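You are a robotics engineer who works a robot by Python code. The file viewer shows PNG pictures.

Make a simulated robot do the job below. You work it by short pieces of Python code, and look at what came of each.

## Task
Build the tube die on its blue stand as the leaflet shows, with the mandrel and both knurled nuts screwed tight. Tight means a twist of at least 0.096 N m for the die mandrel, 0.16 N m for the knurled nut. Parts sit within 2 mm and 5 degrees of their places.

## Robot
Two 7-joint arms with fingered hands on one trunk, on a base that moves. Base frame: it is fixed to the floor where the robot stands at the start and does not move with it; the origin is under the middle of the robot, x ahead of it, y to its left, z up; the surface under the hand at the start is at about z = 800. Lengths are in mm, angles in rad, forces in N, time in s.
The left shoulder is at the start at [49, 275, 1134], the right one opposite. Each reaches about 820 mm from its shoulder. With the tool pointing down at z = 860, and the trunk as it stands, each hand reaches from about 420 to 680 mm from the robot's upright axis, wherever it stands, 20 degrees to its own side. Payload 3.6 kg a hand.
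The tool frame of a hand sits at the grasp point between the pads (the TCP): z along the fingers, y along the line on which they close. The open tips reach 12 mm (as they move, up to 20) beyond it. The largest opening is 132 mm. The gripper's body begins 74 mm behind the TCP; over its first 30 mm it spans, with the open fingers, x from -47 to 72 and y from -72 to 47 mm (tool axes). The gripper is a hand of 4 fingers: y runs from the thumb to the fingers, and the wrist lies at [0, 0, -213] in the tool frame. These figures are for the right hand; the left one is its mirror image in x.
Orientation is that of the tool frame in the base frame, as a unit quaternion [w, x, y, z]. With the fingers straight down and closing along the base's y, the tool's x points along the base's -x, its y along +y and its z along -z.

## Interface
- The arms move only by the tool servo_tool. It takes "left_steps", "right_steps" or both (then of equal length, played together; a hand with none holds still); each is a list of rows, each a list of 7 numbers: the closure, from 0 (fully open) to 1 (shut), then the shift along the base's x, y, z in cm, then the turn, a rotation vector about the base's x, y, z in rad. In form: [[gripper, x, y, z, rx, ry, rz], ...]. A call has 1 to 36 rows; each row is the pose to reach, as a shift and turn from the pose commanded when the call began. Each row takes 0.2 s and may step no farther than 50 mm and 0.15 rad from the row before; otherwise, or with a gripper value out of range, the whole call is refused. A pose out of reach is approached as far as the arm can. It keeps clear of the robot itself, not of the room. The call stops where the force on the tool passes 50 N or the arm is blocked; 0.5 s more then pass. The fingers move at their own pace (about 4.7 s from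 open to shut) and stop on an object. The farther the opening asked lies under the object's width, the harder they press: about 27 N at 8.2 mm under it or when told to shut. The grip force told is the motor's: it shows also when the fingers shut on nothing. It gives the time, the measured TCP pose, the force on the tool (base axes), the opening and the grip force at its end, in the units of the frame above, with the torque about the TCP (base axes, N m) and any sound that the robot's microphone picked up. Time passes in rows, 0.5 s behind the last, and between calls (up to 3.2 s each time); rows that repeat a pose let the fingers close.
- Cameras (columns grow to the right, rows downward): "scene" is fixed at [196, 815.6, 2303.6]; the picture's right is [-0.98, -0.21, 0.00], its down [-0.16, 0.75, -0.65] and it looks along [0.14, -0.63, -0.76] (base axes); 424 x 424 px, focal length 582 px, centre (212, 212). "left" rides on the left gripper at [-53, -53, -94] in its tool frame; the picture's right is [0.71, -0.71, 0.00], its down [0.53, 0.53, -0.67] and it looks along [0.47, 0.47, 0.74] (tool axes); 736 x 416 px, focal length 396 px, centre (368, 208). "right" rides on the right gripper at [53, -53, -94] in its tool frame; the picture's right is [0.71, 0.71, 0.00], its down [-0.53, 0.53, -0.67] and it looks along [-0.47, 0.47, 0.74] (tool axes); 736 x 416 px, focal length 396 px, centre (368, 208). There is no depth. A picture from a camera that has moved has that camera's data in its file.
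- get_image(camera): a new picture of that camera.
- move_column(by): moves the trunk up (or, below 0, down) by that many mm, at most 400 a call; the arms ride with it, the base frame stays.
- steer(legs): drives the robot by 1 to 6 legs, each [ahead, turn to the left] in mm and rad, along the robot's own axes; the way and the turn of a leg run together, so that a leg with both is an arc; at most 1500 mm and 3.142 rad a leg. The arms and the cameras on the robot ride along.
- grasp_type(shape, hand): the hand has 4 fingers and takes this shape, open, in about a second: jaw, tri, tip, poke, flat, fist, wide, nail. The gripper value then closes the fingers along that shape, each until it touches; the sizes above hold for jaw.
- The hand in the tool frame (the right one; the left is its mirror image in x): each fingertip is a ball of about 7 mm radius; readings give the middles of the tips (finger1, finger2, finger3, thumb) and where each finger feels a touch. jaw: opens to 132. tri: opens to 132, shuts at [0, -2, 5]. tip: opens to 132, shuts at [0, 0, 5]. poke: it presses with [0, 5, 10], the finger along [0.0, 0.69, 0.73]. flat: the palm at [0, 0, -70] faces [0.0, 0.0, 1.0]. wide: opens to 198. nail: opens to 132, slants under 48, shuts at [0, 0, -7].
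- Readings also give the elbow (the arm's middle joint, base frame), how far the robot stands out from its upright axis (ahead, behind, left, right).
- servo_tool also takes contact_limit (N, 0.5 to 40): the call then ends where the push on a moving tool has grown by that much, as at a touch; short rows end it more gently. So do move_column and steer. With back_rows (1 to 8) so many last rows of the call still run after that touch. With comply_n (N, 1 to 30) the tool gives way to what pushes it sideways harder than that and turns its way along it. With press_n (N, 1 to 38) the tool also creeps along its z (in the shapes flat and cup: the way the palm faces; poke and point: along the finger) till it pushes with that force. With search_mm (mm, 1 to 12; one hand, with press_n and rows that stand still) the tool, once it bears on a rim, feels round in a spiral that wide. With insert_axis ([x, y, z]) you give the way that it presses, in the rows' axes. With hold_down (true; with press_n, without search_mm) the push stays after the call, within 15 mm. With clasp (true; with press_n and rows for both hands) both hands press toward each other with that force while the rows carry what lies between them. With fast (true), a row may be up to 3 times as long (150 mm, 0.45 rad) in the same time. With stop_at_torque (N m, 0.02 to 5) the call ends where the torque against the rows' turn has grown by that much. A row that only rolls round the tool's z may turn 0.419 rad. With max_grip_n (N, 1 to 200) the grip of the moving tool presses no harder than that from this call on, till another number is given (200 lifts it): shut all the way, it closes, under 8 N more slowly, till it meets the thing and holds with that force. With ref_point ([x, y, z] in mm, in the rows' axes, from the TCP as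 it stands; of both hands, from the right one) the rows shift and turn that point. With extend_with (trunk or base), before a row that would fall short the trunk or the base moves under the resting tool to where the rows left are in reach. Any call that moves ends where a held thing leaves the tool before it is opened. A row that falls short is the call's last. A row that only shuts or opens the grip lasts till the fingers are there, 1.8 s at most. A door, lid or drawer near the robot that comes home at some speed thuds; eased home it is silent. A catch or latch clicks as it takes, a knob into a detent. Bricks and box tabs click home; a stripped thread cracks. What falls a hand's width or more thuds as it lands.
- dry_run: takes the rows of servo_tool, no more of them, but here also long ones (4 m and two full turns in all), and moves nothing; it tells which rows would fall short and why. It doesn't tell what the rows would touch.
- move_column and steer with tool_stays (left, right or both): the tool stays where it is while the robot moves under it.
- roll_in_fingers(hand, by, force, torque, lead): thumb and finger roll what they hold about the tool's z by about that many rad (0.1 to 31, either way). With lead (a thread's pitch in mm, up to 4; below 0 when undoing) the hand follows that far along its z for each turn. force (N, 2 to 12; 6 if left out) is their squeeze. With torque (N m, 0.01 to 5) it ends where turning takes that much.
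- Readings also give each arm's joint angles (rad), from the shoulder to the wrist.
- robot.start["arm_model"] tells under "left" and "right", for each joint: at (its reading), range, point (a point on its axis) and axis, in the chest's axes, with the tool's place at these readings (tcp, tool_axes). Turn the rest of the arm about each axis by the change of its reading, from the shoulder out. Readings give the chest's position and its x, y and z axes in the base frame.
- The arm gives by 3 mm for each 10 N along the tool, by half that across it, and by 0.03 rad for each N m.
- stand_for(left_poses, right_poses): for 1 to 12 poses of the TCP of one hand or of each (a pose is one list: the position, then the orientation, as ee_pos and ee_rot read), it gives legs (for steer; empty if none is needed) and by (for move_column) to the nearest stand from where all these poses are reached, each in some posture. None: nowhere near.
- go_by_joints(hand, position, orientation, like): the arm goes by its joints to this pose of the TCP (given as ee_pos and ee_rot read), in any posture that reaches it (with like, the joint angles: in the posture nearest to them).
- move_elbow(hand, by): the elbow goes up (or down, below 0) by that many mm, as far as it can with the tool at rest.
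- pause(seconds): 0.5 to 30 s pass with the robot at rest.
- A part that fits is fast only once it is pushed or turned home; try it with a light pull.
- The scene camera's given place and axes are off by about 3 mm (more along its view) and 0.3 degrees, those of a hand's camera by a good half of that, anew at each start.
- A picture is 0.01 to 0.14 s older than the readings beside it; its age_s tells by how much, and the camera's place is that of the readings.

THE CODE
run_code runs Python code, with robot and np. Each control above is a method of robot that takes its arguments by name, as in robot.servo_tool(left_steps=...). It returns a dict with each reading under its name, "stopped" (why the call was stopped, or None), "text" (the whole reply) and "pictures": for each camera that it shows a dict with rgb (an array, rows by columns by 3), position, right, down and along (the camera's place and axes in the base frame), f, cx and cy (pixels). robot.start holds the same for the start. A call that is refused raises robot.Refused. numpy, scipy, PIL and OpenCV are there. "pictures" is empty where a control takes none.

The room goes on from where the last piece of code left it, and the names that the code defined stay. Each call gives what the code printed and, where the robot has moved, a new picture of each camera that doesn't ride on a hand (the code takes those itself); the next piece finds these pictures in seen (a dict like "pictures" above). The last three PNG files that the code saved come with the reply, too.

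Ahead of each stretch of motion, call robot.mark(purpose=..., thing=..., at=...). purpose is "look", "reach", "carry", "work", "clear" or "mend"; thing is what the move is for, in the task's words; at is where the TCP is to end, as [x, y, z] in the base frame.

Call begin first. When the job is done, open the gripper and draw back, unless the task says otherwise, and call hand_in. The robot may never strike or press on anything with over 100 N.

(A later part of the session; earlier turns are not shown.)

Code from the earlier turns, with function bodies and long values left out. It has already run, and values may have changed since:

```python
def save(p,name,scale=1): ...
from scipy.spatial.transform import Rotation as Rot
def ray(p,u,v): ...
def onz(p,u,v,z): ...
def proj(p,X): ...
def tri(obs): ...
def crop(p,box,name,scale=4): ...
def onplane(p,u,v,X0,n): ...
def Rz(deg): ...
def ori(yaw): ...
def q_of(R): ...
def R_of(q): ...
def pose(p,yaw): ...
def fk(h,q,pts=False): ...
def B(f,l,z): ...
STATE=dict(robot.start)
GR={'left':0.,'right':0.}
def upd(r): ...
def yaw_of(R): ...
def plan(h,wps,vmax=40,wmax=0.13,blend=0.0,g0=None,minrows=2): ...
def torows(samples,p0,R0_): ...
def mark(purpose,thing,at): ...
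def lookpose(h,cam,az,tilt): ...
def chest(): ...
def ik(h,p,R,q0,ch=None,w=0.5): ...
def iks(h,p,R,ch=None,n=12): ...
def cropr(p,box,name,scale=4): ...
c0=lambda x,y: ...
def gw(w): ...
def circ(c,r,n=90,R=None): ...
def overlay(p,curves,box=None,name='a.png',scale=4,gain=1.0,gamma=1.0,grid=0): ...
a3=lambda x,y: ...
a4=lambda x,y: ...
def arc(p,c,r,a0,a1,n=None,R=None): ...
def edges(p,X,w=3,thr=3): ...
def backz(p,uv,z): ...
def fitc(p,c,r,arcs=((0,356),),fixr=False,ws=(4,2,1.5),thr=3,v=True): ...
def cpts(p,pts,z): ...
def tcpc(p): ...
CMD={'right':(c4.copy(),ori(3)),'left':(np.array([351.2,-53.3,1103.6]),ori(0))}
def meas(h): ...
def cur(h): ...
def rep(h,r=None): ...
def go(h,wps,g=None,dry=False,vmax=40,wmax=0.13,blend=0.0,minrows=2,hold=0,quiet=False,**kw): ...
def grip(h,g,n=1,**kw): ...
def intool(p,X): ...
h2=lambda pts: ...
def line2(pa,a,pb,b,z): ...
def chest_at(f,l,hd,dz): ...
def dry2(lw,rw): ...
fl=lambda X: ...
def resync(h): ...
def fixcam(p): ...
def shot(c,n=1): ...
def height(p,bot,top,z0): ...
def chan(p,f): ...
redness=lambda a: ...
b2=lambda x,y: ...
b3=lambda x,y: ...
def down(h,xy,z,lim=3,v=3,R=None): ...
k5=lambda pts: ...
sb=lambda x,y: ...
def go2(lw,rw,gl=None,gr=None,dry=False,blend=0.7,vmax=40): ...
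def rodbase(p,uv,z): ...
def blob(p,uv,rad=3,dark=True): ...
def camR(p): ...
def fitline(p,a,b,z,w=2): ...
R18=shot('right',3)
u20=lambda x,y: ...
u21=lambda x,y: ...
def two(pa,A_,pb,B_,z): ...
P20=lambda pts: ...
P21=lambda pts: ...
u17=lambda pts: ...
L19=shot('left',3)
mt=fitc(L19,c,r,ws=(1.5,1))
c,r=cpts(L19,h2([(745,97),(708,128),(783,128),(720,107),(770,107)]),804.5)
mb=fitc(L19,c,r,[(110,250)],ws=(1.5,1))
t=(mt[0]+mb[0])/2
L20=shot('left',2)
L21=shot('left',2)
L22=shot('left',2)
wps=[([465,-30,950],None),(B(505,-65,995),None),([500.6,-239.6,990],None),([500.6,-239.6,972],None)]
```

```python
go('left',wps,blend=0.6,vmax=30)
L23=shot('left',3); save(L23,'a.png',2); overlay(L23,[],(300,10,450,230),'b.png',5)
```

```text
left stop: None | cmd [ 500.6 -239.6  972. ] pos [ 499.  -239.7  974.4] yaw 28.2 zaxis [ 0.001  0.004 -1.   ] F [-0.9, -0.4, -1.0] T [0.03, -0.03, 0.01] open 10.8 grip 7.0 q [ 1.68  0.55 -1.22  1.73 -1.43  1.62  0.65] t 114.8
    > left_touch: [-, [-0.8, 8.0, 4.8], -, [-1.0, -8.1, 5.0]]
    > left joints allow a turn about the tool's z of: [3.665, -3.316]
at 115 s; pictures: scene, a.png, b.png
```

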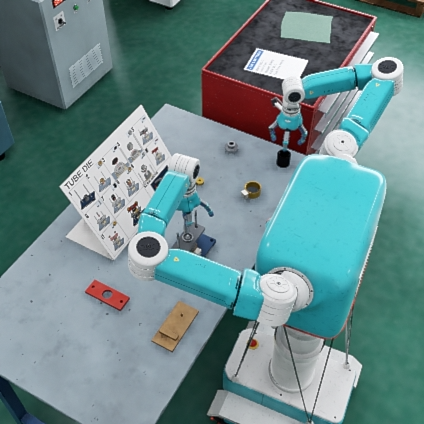

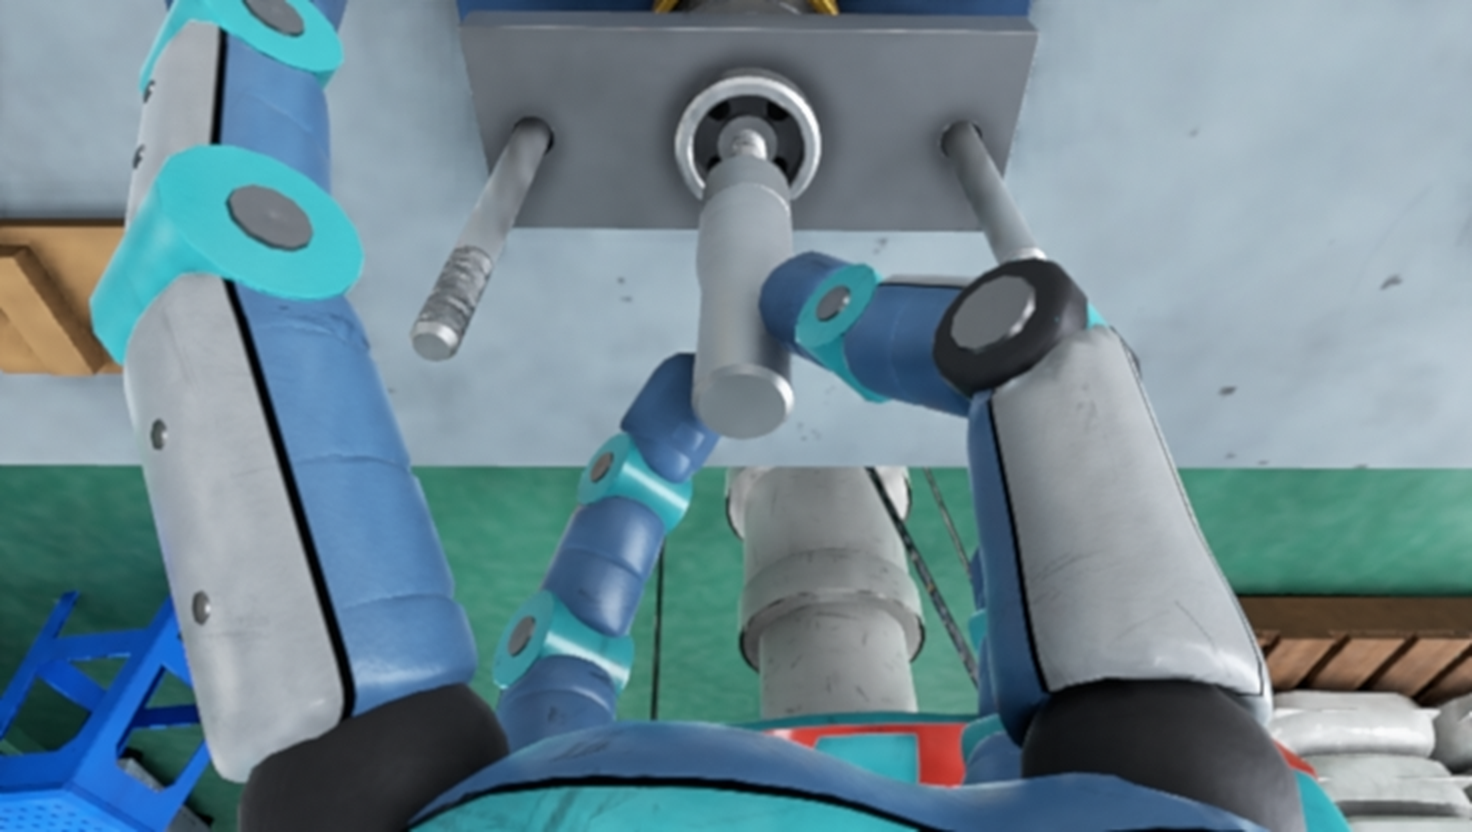

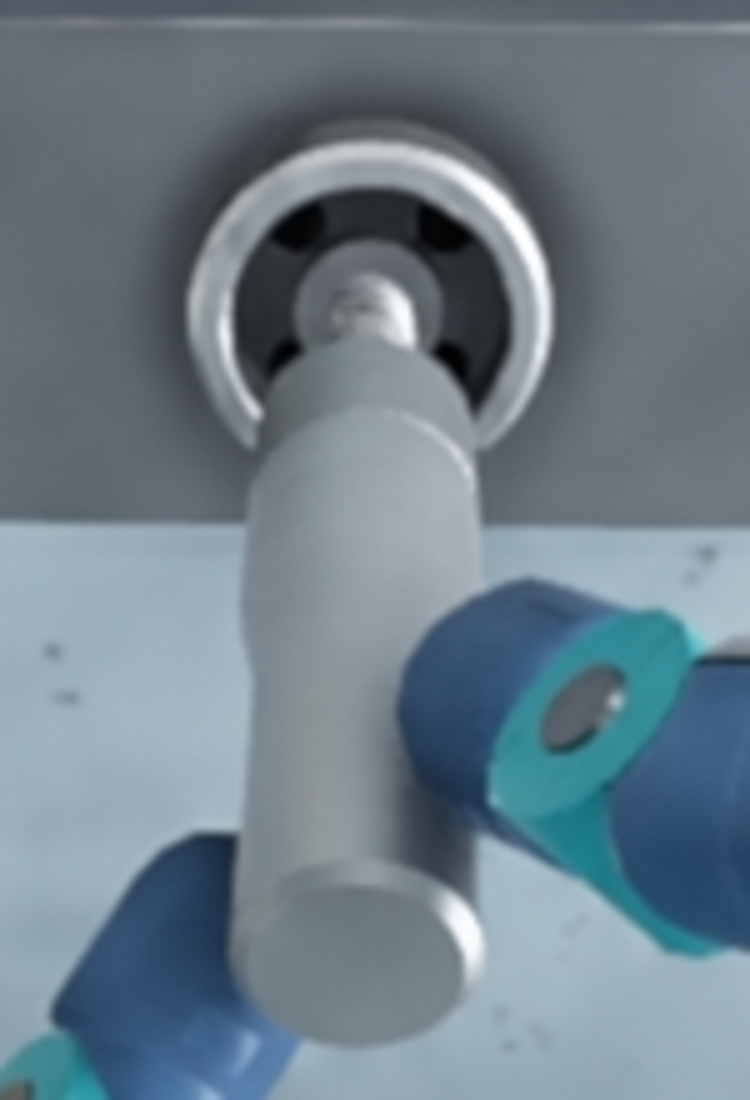

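```python
k23=lambda pts:[(300+x/5,10+y/5) for x,y in pts]
c,r=cpts(L23,k23([(236,310),(510,315),(372,187)]),884.5); ri=fitc(L23,c,r,[(70,290)],ws=(1.5,1))
c,r=cpts(L23,k23([(297,310),(443,310),(370,239)]),881.5); hu=fitc(L23,c,r,[(80,280)],ws=(1.5,1))
c,r=cpts(L23,k23([(368,339),(266,405),(468,405),(300,358),(435,358)]),912.5); mb=fitc(L23,c,r,[(110,250)],ws=(1.5,1))
c,r=cpts(L23,k23([(231,950),(486,950),(357,1047),(357,860)]),975.3); mt=fitc(L23,c,r,ws=(1.5,1))
print('rod top',height(L23,(535/2,135/2),(434/2,346/2),878.5),onz(L23,535/2,135/2,878.5),onz(L23,961/2,138/2,878.5))
overlay(L23,[circ(*x) for x in [ri,hu,mb,mt]],(300,10,450,230),'b.png',5)
overlay(L23,[],(195,110,260,190),'a.png',12)
```

```text
circle [ 498.484 -239.741  884.5  ] r 13.21 n 53 mad 0.06
  circle [ 498.765 -239.645  881.5  ] r 7.02 n 50 mad 0.04
  circle [ 500.985 -239.648  912.5  ] r 9.13 n 33 mad 0.10
  circle [ 499.367 -238.212  975.3  ] r 7.51 n 78 mad 0.06
rod top (np.float64(962.8), np.float64(0.6244407088091943)) [ 514.733 -191.138  878.5  ] [ 484.45  -288.998  878.5  ]
at 115 s; pictures: b.png, a.png
```

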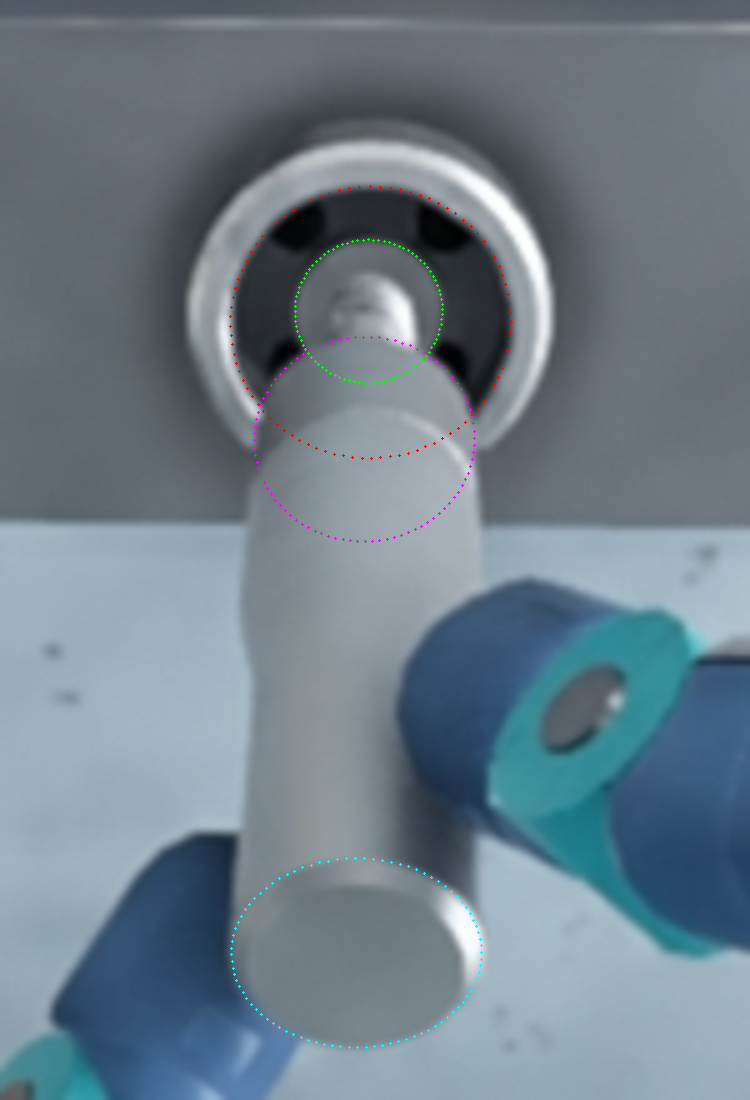

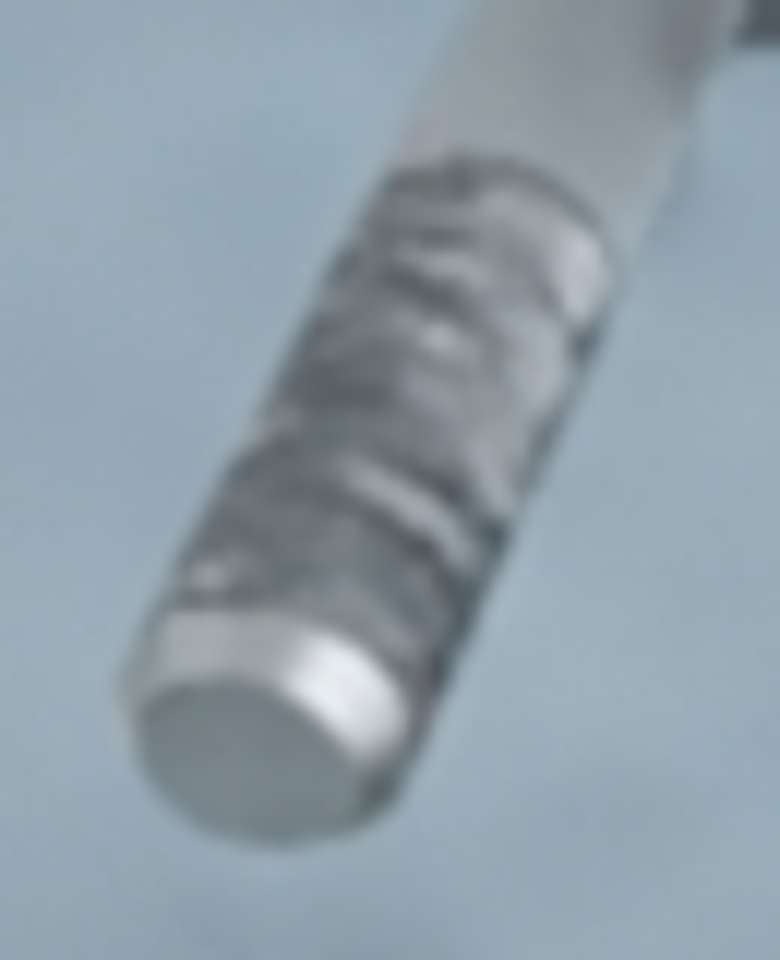

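```python
down('left',[499.3,-239.9],941,lim=2,v=2)
L24=shot('left',3); overlay(L24,[],(300,30,450,230),'a.png',5)
```

```text
left stop: stopped in row 18 (left hand): the force on the tool changed by as much as was asked; the commanded pose now lies on the row's line, as far along as the tool got | cmd [ 499.3 -239.9  945.6] pos [ 498.1 -240.6  948. ] yaw 28.2 zaxis [ 0.002  0.    -1.   ] F [-0.8, 0.3, -1.0] T [0.0, 0.02, -0.02] open 10.9 grip 7.9 q [ 1.64  0.54 -1.26  1.74 -1.48  1.58  0.66] t 118.8
    > left_touch: [-, [-1.6, 8.3, 4.4], -, [-1.1, -7.9, 5.4]]
    > left joints allow a turn about the tool's z of: [3.665, -2.269]
    > stopped in row 18 (left hand): the force on the tool changed by as much as was asked; the commanded pose now lies on the row's line, as far along as the tool got
at 119 s; pictures: scene, a.png
```

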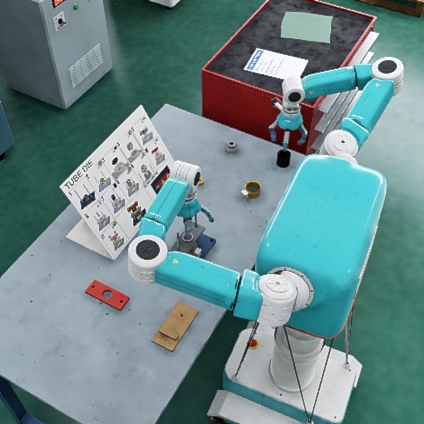

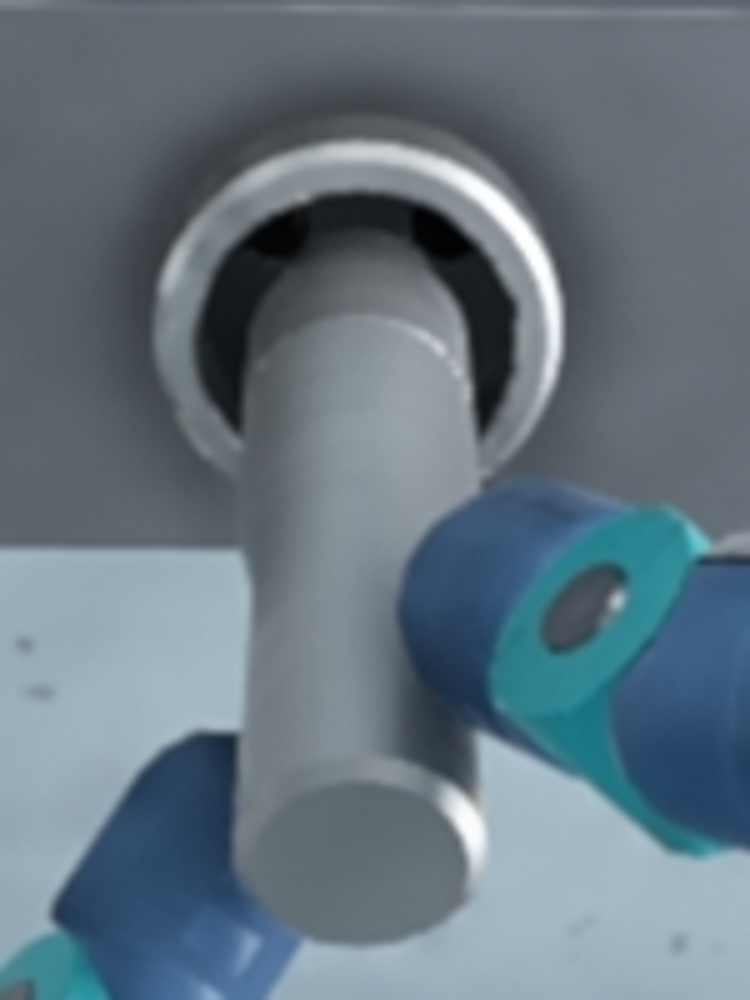

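```python
def mand(p,ztop,v=True):
    ri=fitc(p,[499.3,-239.9,886.3],13.1,[(80,280)],ws=(3,1.5,1),v=v)
    return ri
ri=mand(L24,0)
k24=lambda pts:[(300+x/5,30+y/5) for x,y in pts]
c,r=cpts(L24,k24([(233,850),(488,850),(360,946),(360,757)]),948.9); mt=fitc(L24,c,r,ws=(1.5,1))
print(cpts(L24,k24([(360,316),(258,368),(467,390),(420,331),(300,331)]),896))
print(cpts(L23,k23([(365,406),(262,460),(473,480),(425,422),(305,422)]),896+26.4))
```

```text
circle [ 498.981 -238.869  886.3  ] r 13.33 n 50 mad 0.10
  circle [ 497.733 -238.429  948.9  ] r 7.60 n 75 mad 0.05
(array([ 497.578, -238.526,  896.   ]), np.float64(9.128663927586262))
(array([ 499.891, -239.111,  922.4  ]), np.float64(9.172561246655096))
at 119 s; pictures: none, as the robot has not moved
```

```python
mark('work','die mandrel',[499.3,-239.9,942])
def roll(h,**kw):
    z0=meas(h)[0][2]; r=upd(robot.roll_in_fingers(hand=h,**kw))
    p,R=CMD[h]; p=p.copy(); p[2]+=meas(h)[0][2]-z0; CMD[h]=(p,R); GR[h]=gw(STATE[h+'_opening'])
    rep(h,r); return r
r=roll('left',by=6.3,force=7,torque=0.125,lead=1.25)
L25=shot('left',3); overlay(L25,[],(300,30,450,230),'a.png',5)
```

```text
left stop: None | cmd [ 499.3 -239.9  944.2] pos [ 496.7 -240.2  946.6] yaw -152.8 zaxis [ 0.004  0.001 -1.   ] F [0.2, 0.3, -0.8] T [0.02, 0.02, -0.01] open 19.1 grip 0.1 q [ 1.58  0.52 -1.19  1.75 -1.52  1.65 -2.49] t 134.7
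    > left_mean force: [0.18, 0.49, -0.4]
    > right_mean force: [0.04, -0.05, -0.08]
    > fingers rolled: 6.301
    > strokes: 3
at 135 s; pictures: scene, a.png
```

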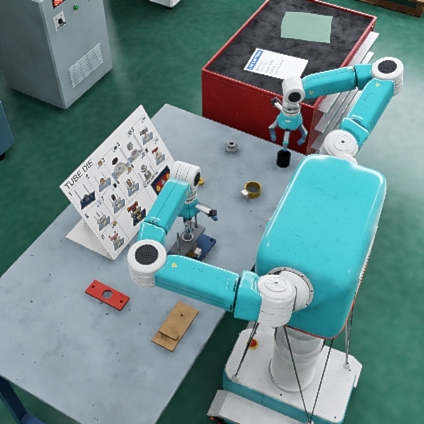

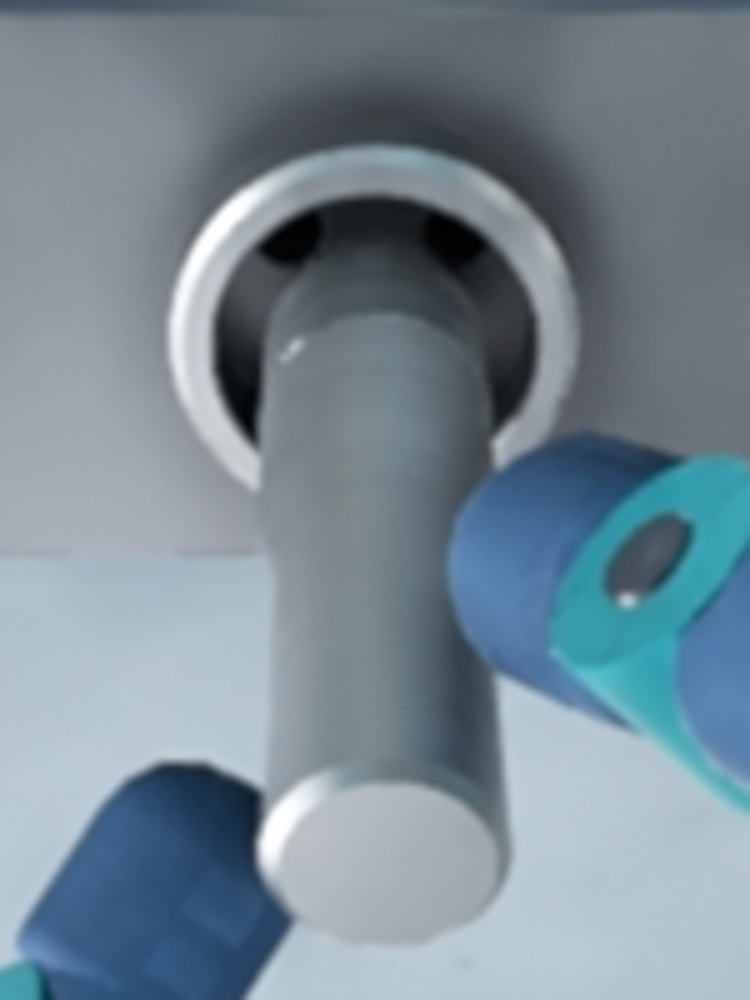

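```python
CMD['left']=(CMD['left'][0],ori(-152.8))
def toolplane(p,u,v,axis,val):
    o,d=ray(p,u,v); o=intool(p,o); d=p['R'].inv().apply(d); return o+d*(val-o[axis])/d[axis]
for w in [8,10]:
    print(w,[toolplane(L23,u/2,v/2,0,-w) for u,v in [(993,315),(523,636),(833,302),(601,467),(497,680),(545,592)]])
    print('   open42',[toolplane(L19,u/2,v/2,0,-w) for u,v in [(1130,248)]])
k25=k24
ri=fitc(L25,cpts(L25,k25([(214,330),(538,330),(376,196)]),886.3)[0],13.2,[(80,280)],ws=(2,1))
c,r=cpts(L25,k25([(255,852),(512,850),(383,946),(383,760)]),947.5); mt=fitc(L25,c,r,ws=(1.5,1))
def topz(p,ringc,topuv): return height(p,proj(p,ringc),topuv,ringc[2])
print(topz(L25,ri[0],proj(L25,mt[0])), topz(L24,np.array([498.981,-238.869,886.3]),proj(L24,[497.733,-238.429,948.9])))
save(L25,'a.png',2)
```

```text
8 [array([ -8.   , -39.472, -31.236]), array([ -8.   ,  37.155, -31.085]), array([ -8.   , -22.207, -10.702]), array([-8.   , 24.523, -6.78 ]), array([ -8.   ,  41.687, -35.982]), array([ -8.   ,  33.628, -25.476])]
   open42 [array([ -8.   , -51.942, -34.07 ])]
10 [array([-10.   , -40.024, -33.844]), array([-10.   ,  33.382, -33.699]), array([-10.   , -23.485, -14.173]), array([-10.   ,  21.28 , -10.416]), array([-10.   ,  37.723, -38.39 ]), array([-10.   ,  30.003, -28.326])]
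   open42 [array([-10.   , -51.97 , -36.558])]
  circle [ 499.354 -239.693  886.3  ] r 13.41 n 50 mad 0.08
  circle [ 500.741 -240.141  947.5  ] r 7.54 n 79 mad 0.09
(np.float64(949.15), np.float64(0.1902191624027939)) (np.float64(950.4), np.float64(0.2726314483204175))
at 135 s; pictures: a.png
```

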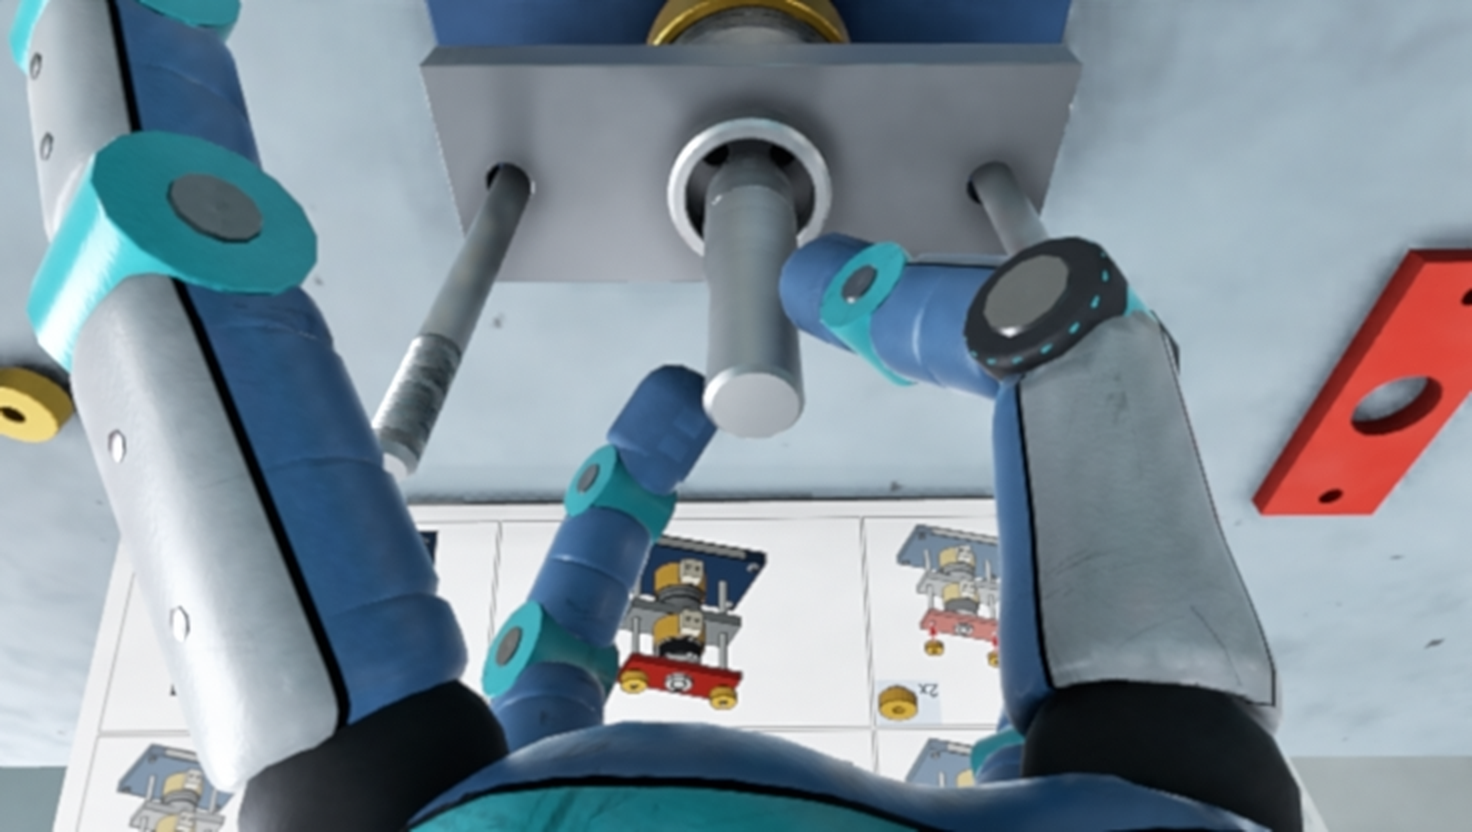

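```python
go('left',[([499.5,-239.8,946.3],None)],quiet=True)
r=roll('left',by=25,force=9,torque=0.13,lead=1.25)
L26=shot('left',3); save(L26,'a.png',2)
```

```text
left stop: None | cmd [ 499.5 -239.8  941.9] pos [ 502.6 -234.1  943.7] yaw -121.7 zaxis [-0.011 -0.001 -1.   ] F [0.4, 0.3, 0.5] T [0.01, 0.01, 0.02] open 19.3 grip 0.1 q [ 1.57  0.53 -1.19  1.74 -1.52  1.65 -1.97] t 195.0
    > left_mean force: [1.12, 1.15, -0.28]
    > right_mean force: [0.1, -0.08, 0.06]
    > fingers rolled: 15.813
    > strokes: 7
at 195 s; pictures: scene, a.png
```

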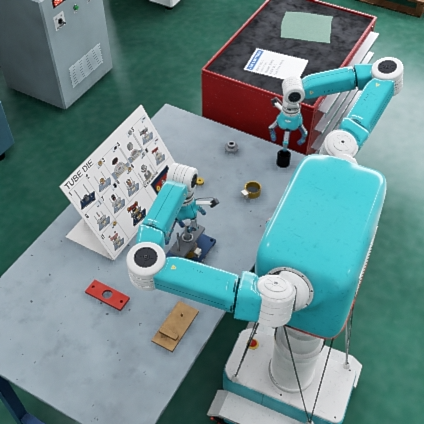

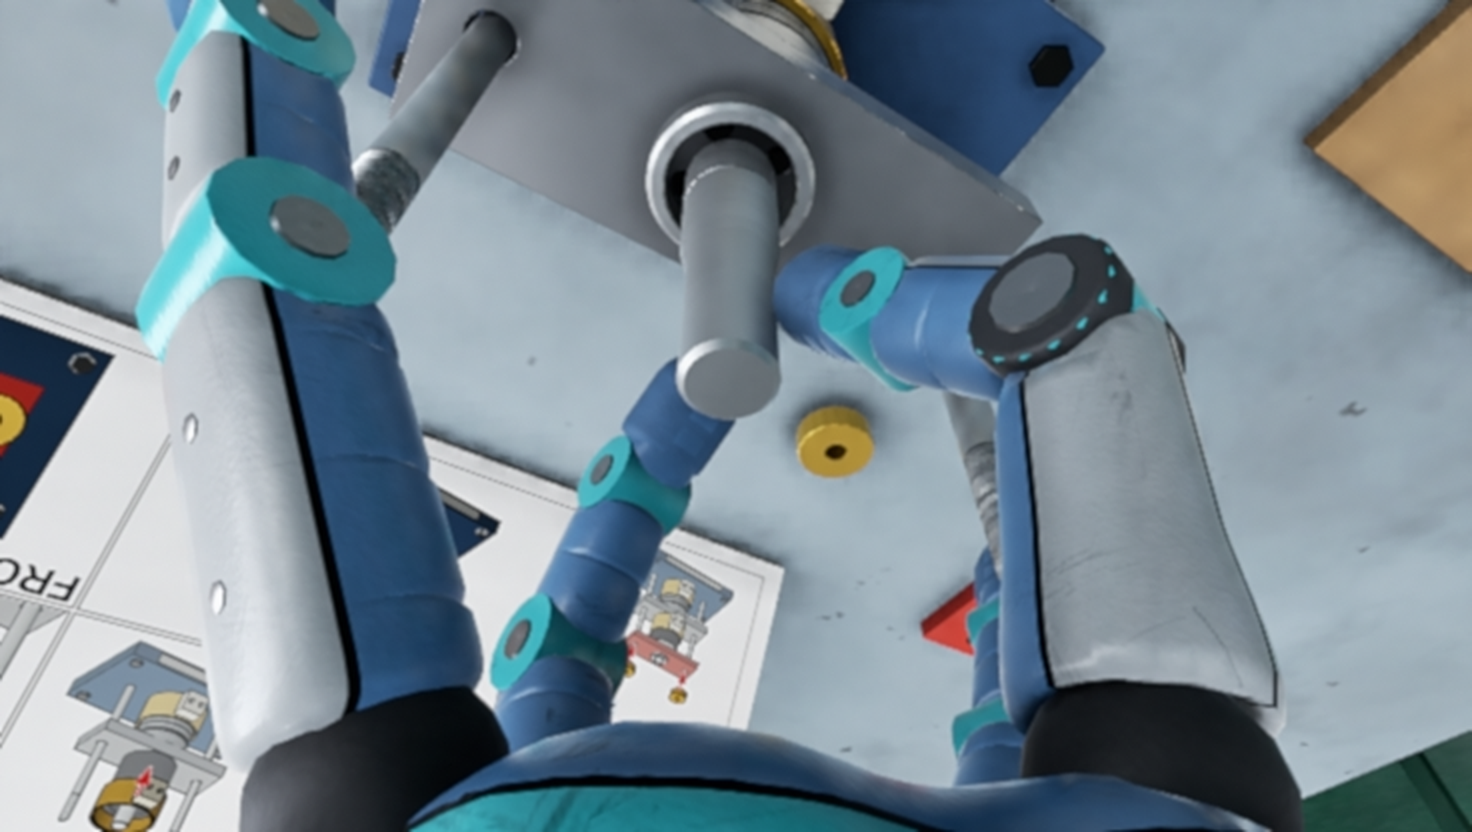

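```python
print(r['text'])
resync('left'); print(CMD['left'][0])
L26=shot('left',3)
ri=fitc(L26,cpts(L26,h2([(665,185),(795,185),(730,124)]),886.3+1.7)[0],13.2,[(80,280)],ws=(2,1))
c,rr=cpts(L26,h2([(676,378),(781,378),(728,419),(728,338)]),947.5); mt=fitc(L26,c,rr,ws=(1.5,1))
print(topz(L26,ri[0],proj(L26,mt[0])),intool(L26,mt[0]))
print(onz(L26,1051/2,66/2,820),onz(L26,835/2,452/2,812))
overlay(L26,[],(290,30,450,230),'a.png',5)
S3=shot('scene',3); crop(S3,(140,190,240,290),'b.png',8)
```

```text
clock: 195.0
left_ee_pos: [502.6, -234.1, 943.7]
left_ee_rot: [-0.002, 0.873, 0.487, -0.005]
left_ft_force: [0.4, 0.3, 0.5]
left_mean force: [1.12, 1.15, -0.28]
left_wrist_torque: [0.01, 0.01, 0.02]
left_opening: 19.3
left_grasp_force: 0.1
left_shape: tip
left_fingertips: [[-78.2, -0.6, 4.4], [0.2, 13.0, 4.1], [77.8, -0.1, 4.1], [0.4, -14.8, 3.8]]
left_joint angles: [1.571, 0.534, -1.187, 1.744, -1.524, 1.646, -1.967]
left_elbow: [517.1, 51.9, 1134.0]
right_ee_pos: [257.9, -708.9, 917.9]
right_ee_rot: [-0.002, -0.707, 0.707, 0.002]
right_ft_force: [0.0, -0.6, 0.4]
right_mean force: [0.1, -0.08, 0.06]
right_wrist_torque: [-0.01, 0.03, 0.02]
right_opening: 74.9
right_grasp_force: 0.1
right_shape: jaw
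right_fingertips: [[45.0, -0.3, 5.0], [-0.1, 43.6, 5.7], [-43.9, 0.5, 4.4], [-0.4, -44.3, 5.7]]
right_joint angles: [1.77, 2.162, -1.918, 2.32, -1.464, 1.325, 0.236]
right_elbow: [-24.2, -747.0, 1202.1]
trunk travel left (down, up): [-383.0, 293.0]
robot x, y, heading: [100.6, -184.4, -0.207]
stands out: [453.0, 260.0, 370.0, 644.0]
chest position: [111.9, -185.8, 1105.1]
chest axes: [[0.9783, -0.2021, -0.0463], [0.2023, 0.9793, 0.0], [0.0453, -0.0094, 0.9989]]
fingers rolled: 15.813
strokes: 7
[ 501.666 -234.737  943.551]
  circle [ 497.667 -238.657  888.   ] r 13.30 n 50 mad 0.05
  circle [ 499.131 -238.533  947.5  ] r 7.61 n 82 mad 0.05
(np.float64(949.3), np.float64(0.707930925808479)) [-4.587 -0.196 -3.916]
[ 476.211 -156.992  820.   ] [ 630.826 -165.846  812.   ]
at 195 s; pictures: a.png, b.png
```

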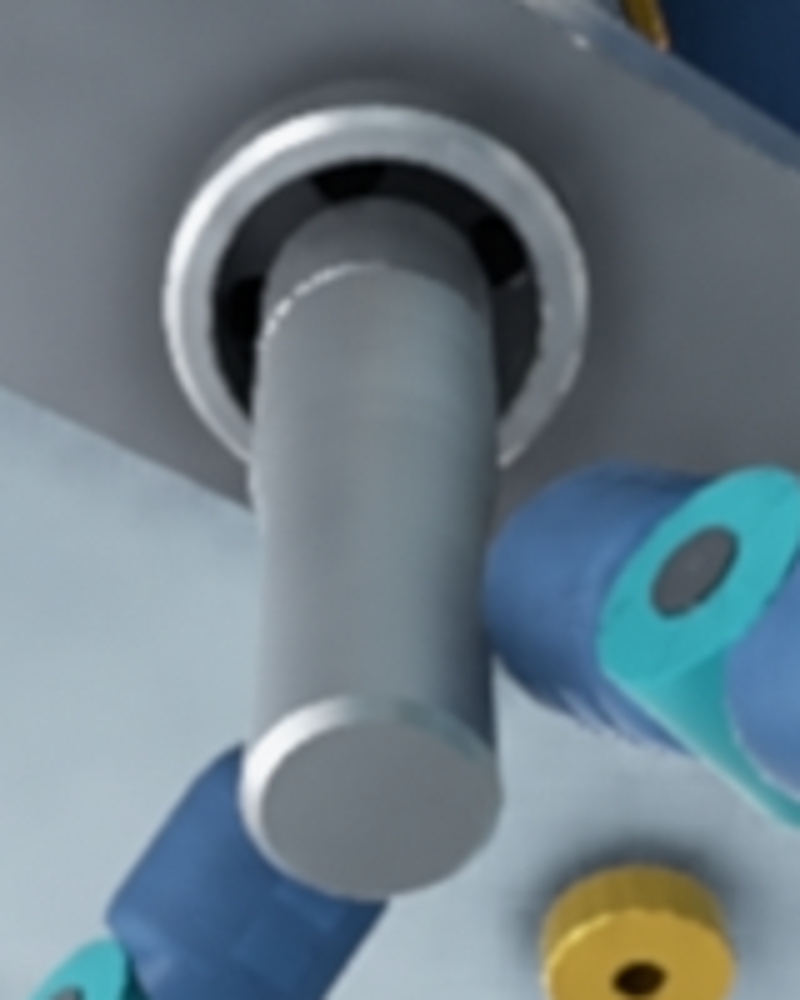

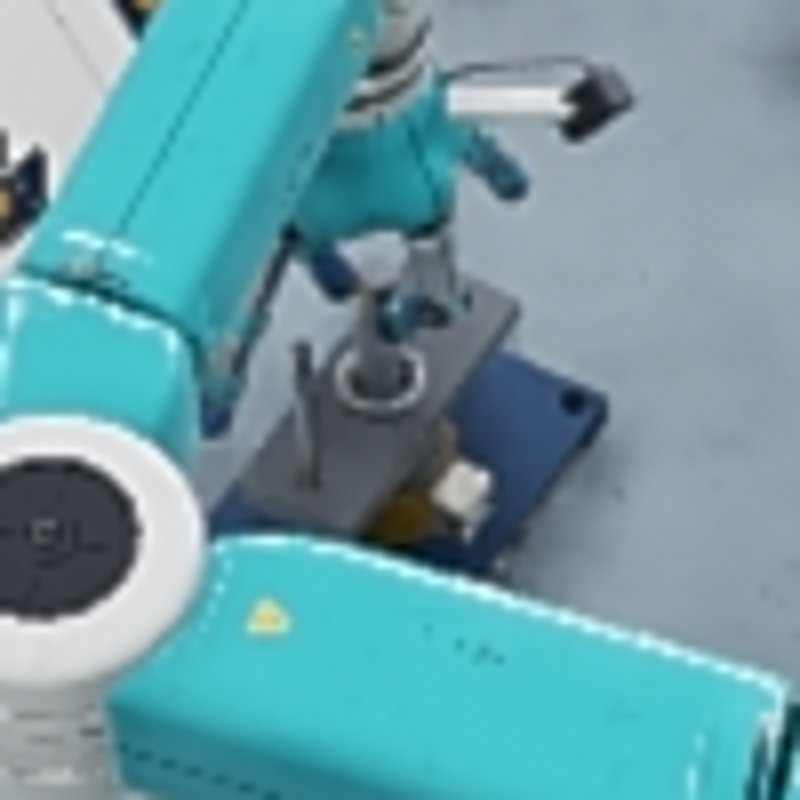

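```python
def turn(h,dyaw,g=None,dz=0,step=0.35,shift=(0,0),hold=0,quiet=False,ease=True,**kw):
    g=GR[h] if g is None else g; a=np.radians(dyaw); n=1
    while True:
        v=np.minimum(1,np.minimum(np.arange(1,n+1),np.arange(n,0,-1))/2.) if ease else np.ones(n)
        if v.sum()*step>=abs(a): break
        n+=1
    s=list(np.cumsum(v)/v.sum())+[1]*hold
    rows=[[g,shift[0]*x/10,shift[1]*x/10,dz*x/10,0,0,a*x] for x in s]
    y0=yaw_of(meas(h)[1]); q0=STATE[h+'_joint angles'][6]
    r=upd(robot.servo_tool(**{h+'_steps':[[float(y) for y in x] for x in rows]},**kw)); GR[h]=g
    fr=1.
    if r['stopped']:
        dq=np.degrees(STATE[h+'_joint angles'][6]-q0)*(1 if h=='left' else -1); d=yaw_of(meas(h)[1])-y0; d+=360*round((dq-d)/360); fr=d/dyaw
        print('turned',round(d,1))
    p,R=CMD[h]; CMD[h]=(p+fr*np.array([shift[0],shift[1],dz]),Rz(dyaw*fr)*R)
    if not quiet: rep(h,r)
    return r
mark('work','die mandrel',[497.7,-238.7,946])
print(camR(L26).apply([0,0,1]))
CMD['left']=(CMD['left'][0],Rot.from_rotvec([0,0.010,0])*CMD['left'][1]); print(CMD['left'][1].apply([0,0,1]))
go('left',[([497.7,-238.7,947],ori(-121.7))],g=gw(25),vmax=5)
turn('left',240,step=0.3,stop_at_torque=0.3)
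L27=shot('left',3); save(L27,'a.png',2)
```

```text
[-0.013  0.001 -1.   ]
[-0.01  0.   -1.  ]
left stop: None | cmd [ 497.7 -238.7  947. ] pos [ 497.8 -238.6  946. ] yaw -121.7 zaxis [-0.004  0.003 -1.   ] F [0.3, 0.0, 0.5] T [0.02, -0.03, -0.02] open 25.8 grip 0.1 q [ 1.58  0.52 -1.18  1.75 -1.52  1.65 -1.95] t 196.0
    > left joints allow a turn about the tool's z of: [1.047, -4.887]
left stop: None | cmd [ 497.7 -238.7  947. ] pos [ 498.  -239.5  946.4] yaw 118.0 zaxis [-0.004  0.    -1.   ] F [-0.3, -0.1, -0.5] T [0.0, -0.04, -0.02] open 25.9 grip 0.1 q [ 1.66  0.55 -1.28  1.75 -1.46  1.56  2.22] t 199.5
    > left joints allow a turn about the tool's z of: [5.236, -0.698]
at 199 s; pictures: scene, a.png
```

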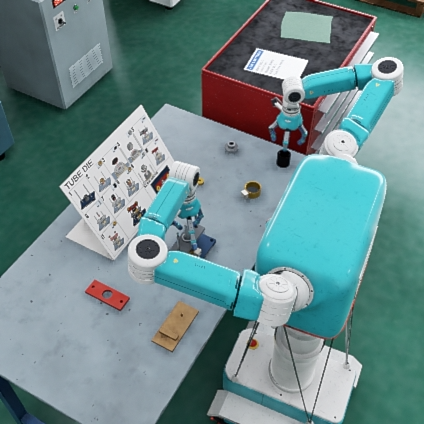

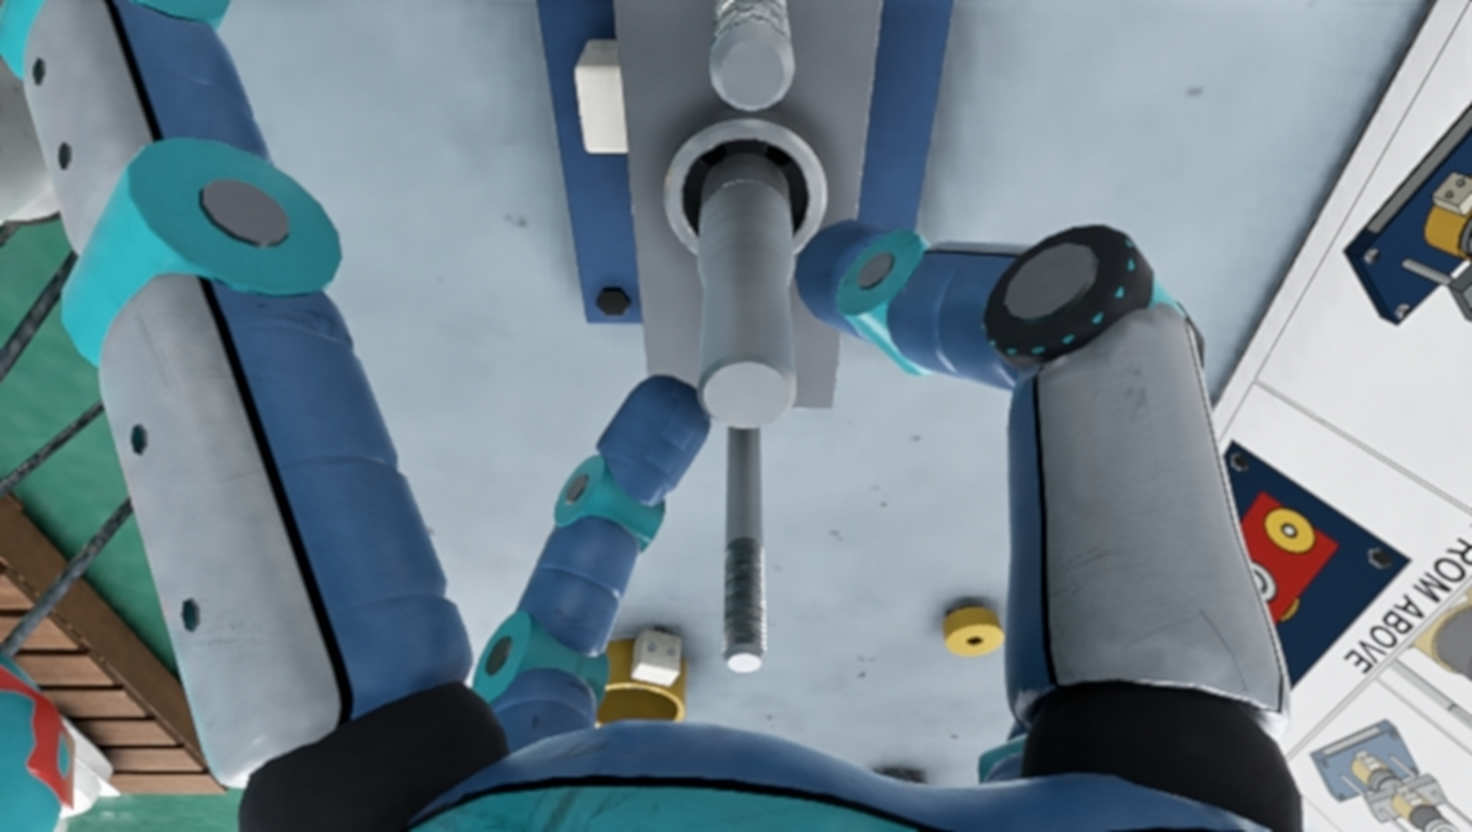

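```python
def mstate(p,ring,top):
    ri=fitc(p,cpts(p,h2(ring),888)[0],13.2,[(80,280)],ws=(2,1),v=False)
    c,rr=cpts(p,h2(top),949); mt=fitc(p,c,rr,ws=(1.5,1),v=False)
    print('ring',ri,'top',mt,'topz',topz(p,ri[0],proj(p,mt[0])),'in tool',intool(p,mt[0])); return ri,mt
ri,mt=mstate(L27,[(683,198),(811,198),(747,140)],[(697,392),(797,392),(747,429),(747,353)])
r=upd(robot.grasp_type(shape='jaw',hand='left')); GR['left']=0.; rep('left',r)
t=(ri[0]+mt[0])/2
go('left',[([t[0],t[1],947],None)],g=gw(24),quiet=True)
grip('left',gw(24),1)
grip('left',1,3,max_grip_n=22)
L28=shot('left',2); save(L28,'a.png',2)
```

```text
ring (array([ 497.047, -239.115,  888.   ]), np.float64(13.130250527439332)) top (array([ 496.966, -239.453,  949.   ]), np.float64(7.465283386661182)) topz (np.float64(949.4), np.float64(0.0417140530399012)) in tool [ 0.316  1.009 -1.997]
left stop: None | cmd [ 497.7 -238.7  947. ] pos [ 497.8 -237.6  946.4] yaw 117.9 zaxis [-0.007 -0.    -1.   ] F [0.1, 0.2, 0.7] T [-0.01, -0.02, -0.01] open 131.5 grip 0.1 q [ 1.66  0.55 -1.28  1.75 -1.46  1.56  2.22] t 200.4
left stop: None | cmd [ 497.  -239.3  947. ] pos [ 496.9 -237.7  946.7] yaw 117.9 zaxis [-0.007 -0.    -1.   ] F [0.2, -0.8, -0.2] T [0.0, 0.01, 0.01] open 24.0 grip 0.2 q [ 1.66  0.55 -1.28  1.75 -1.46  1.56  2.23] t 203.3
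    > left_mean force: [-0.07, 0.48, -0.67]
    > right_mean force: [0.15, 0.03, -0.49]
    > left joints allow a turn about the tool's z of: [5.236, -0.698]
    tips [[-18.9, -0.4, 4.9], [0.1, 18.5, 5.0], [19.6, 0.6, 4.5], [-0.1, -17.8, 4.5]]
left stop: None | cmd [ 497.  -239.3  947. ] pos [ 497.1 -237.6  946. ] yaw 118.0 zaxis [-0.007 -0.    -1.   ] F [0.5, -0.1, 0.0] T [0.01, -0.07, 0.03] open 11.3 grip 22.5 q [ 1.66  0.55 -1.28  1.75 -1.46  1.56  2.23] t 204.9
    > left_mean force: [0.29, 0.36, 0.23]
    > left_touch: [[-6.6, 0.7, 5.8], [0.5, 7.5, 4.9], [8.7, 0.2, 5.6], [0.2, -7.8, 4.2]]
    > right_mean force: [0.08, 0.08, -0.01]
    > left joints allow a turn about the tool's z of: [5.236, -0.698]
    tips [[-11.2, -0.8, 4.6], [-0.3, 11.0, 4.8], [11.9, -0.6, 5.0], [0.3, -11.2, 5.3]]
at 205 s; pictures: scene, a.png
```

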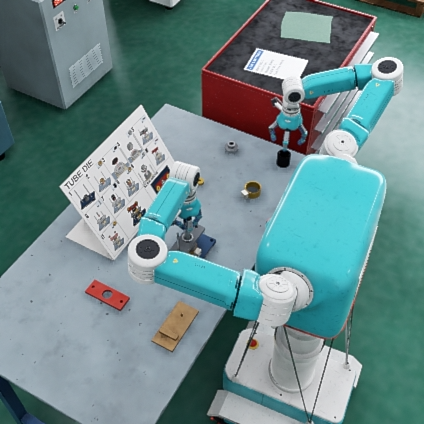

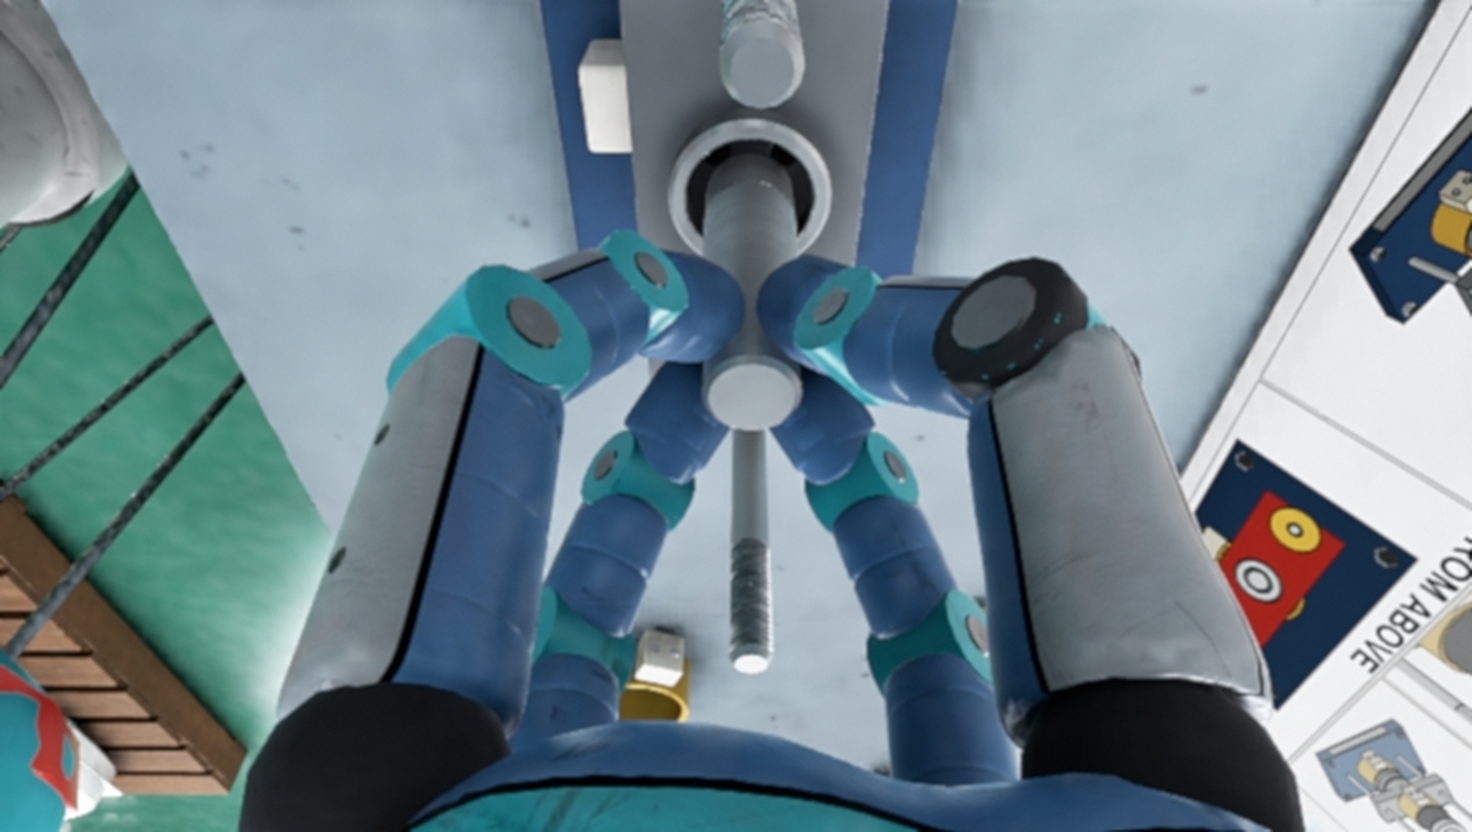

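```python
r=turn('left',-135,dz=-0.45,step=0.075,stop_at_torque=0.11)
L29=shot('left',2); save(L29,'a.png',2)
```

```text
turned -9.6
left stop: stopped in row 4 (left hand): the torque grew by the amount asked; the commanded pose is now the measured one | cmd [ 497.  -239.3  947. ] pos [ 496.9 -238.5  946.4] yaw 108.4 zaxis [-0.004  0.001 -1.   ] F [0.7, 0.0, 0.0] T [0.0, -0.03, 0.07] open 11.3 grip 21.8 q [ 1.65  0.55 -1.27  1.75 -1.46  1.57  2.06] t 206.2
    > left_touch: [[-6.0, -0.4, 5.0], [-0.3, 8.6, 4.7], [7.9, -0.3, 5.0], [0.1, -8.1, 5.3]]
    > left joints allow a turn about the tool's z of: [5.061, -0.873]
    > stopped in row 4 (left hand): the torque grew by the amount asked; the commanded pose is now the measured one
at 206 s; pictures: scene, a.png
```

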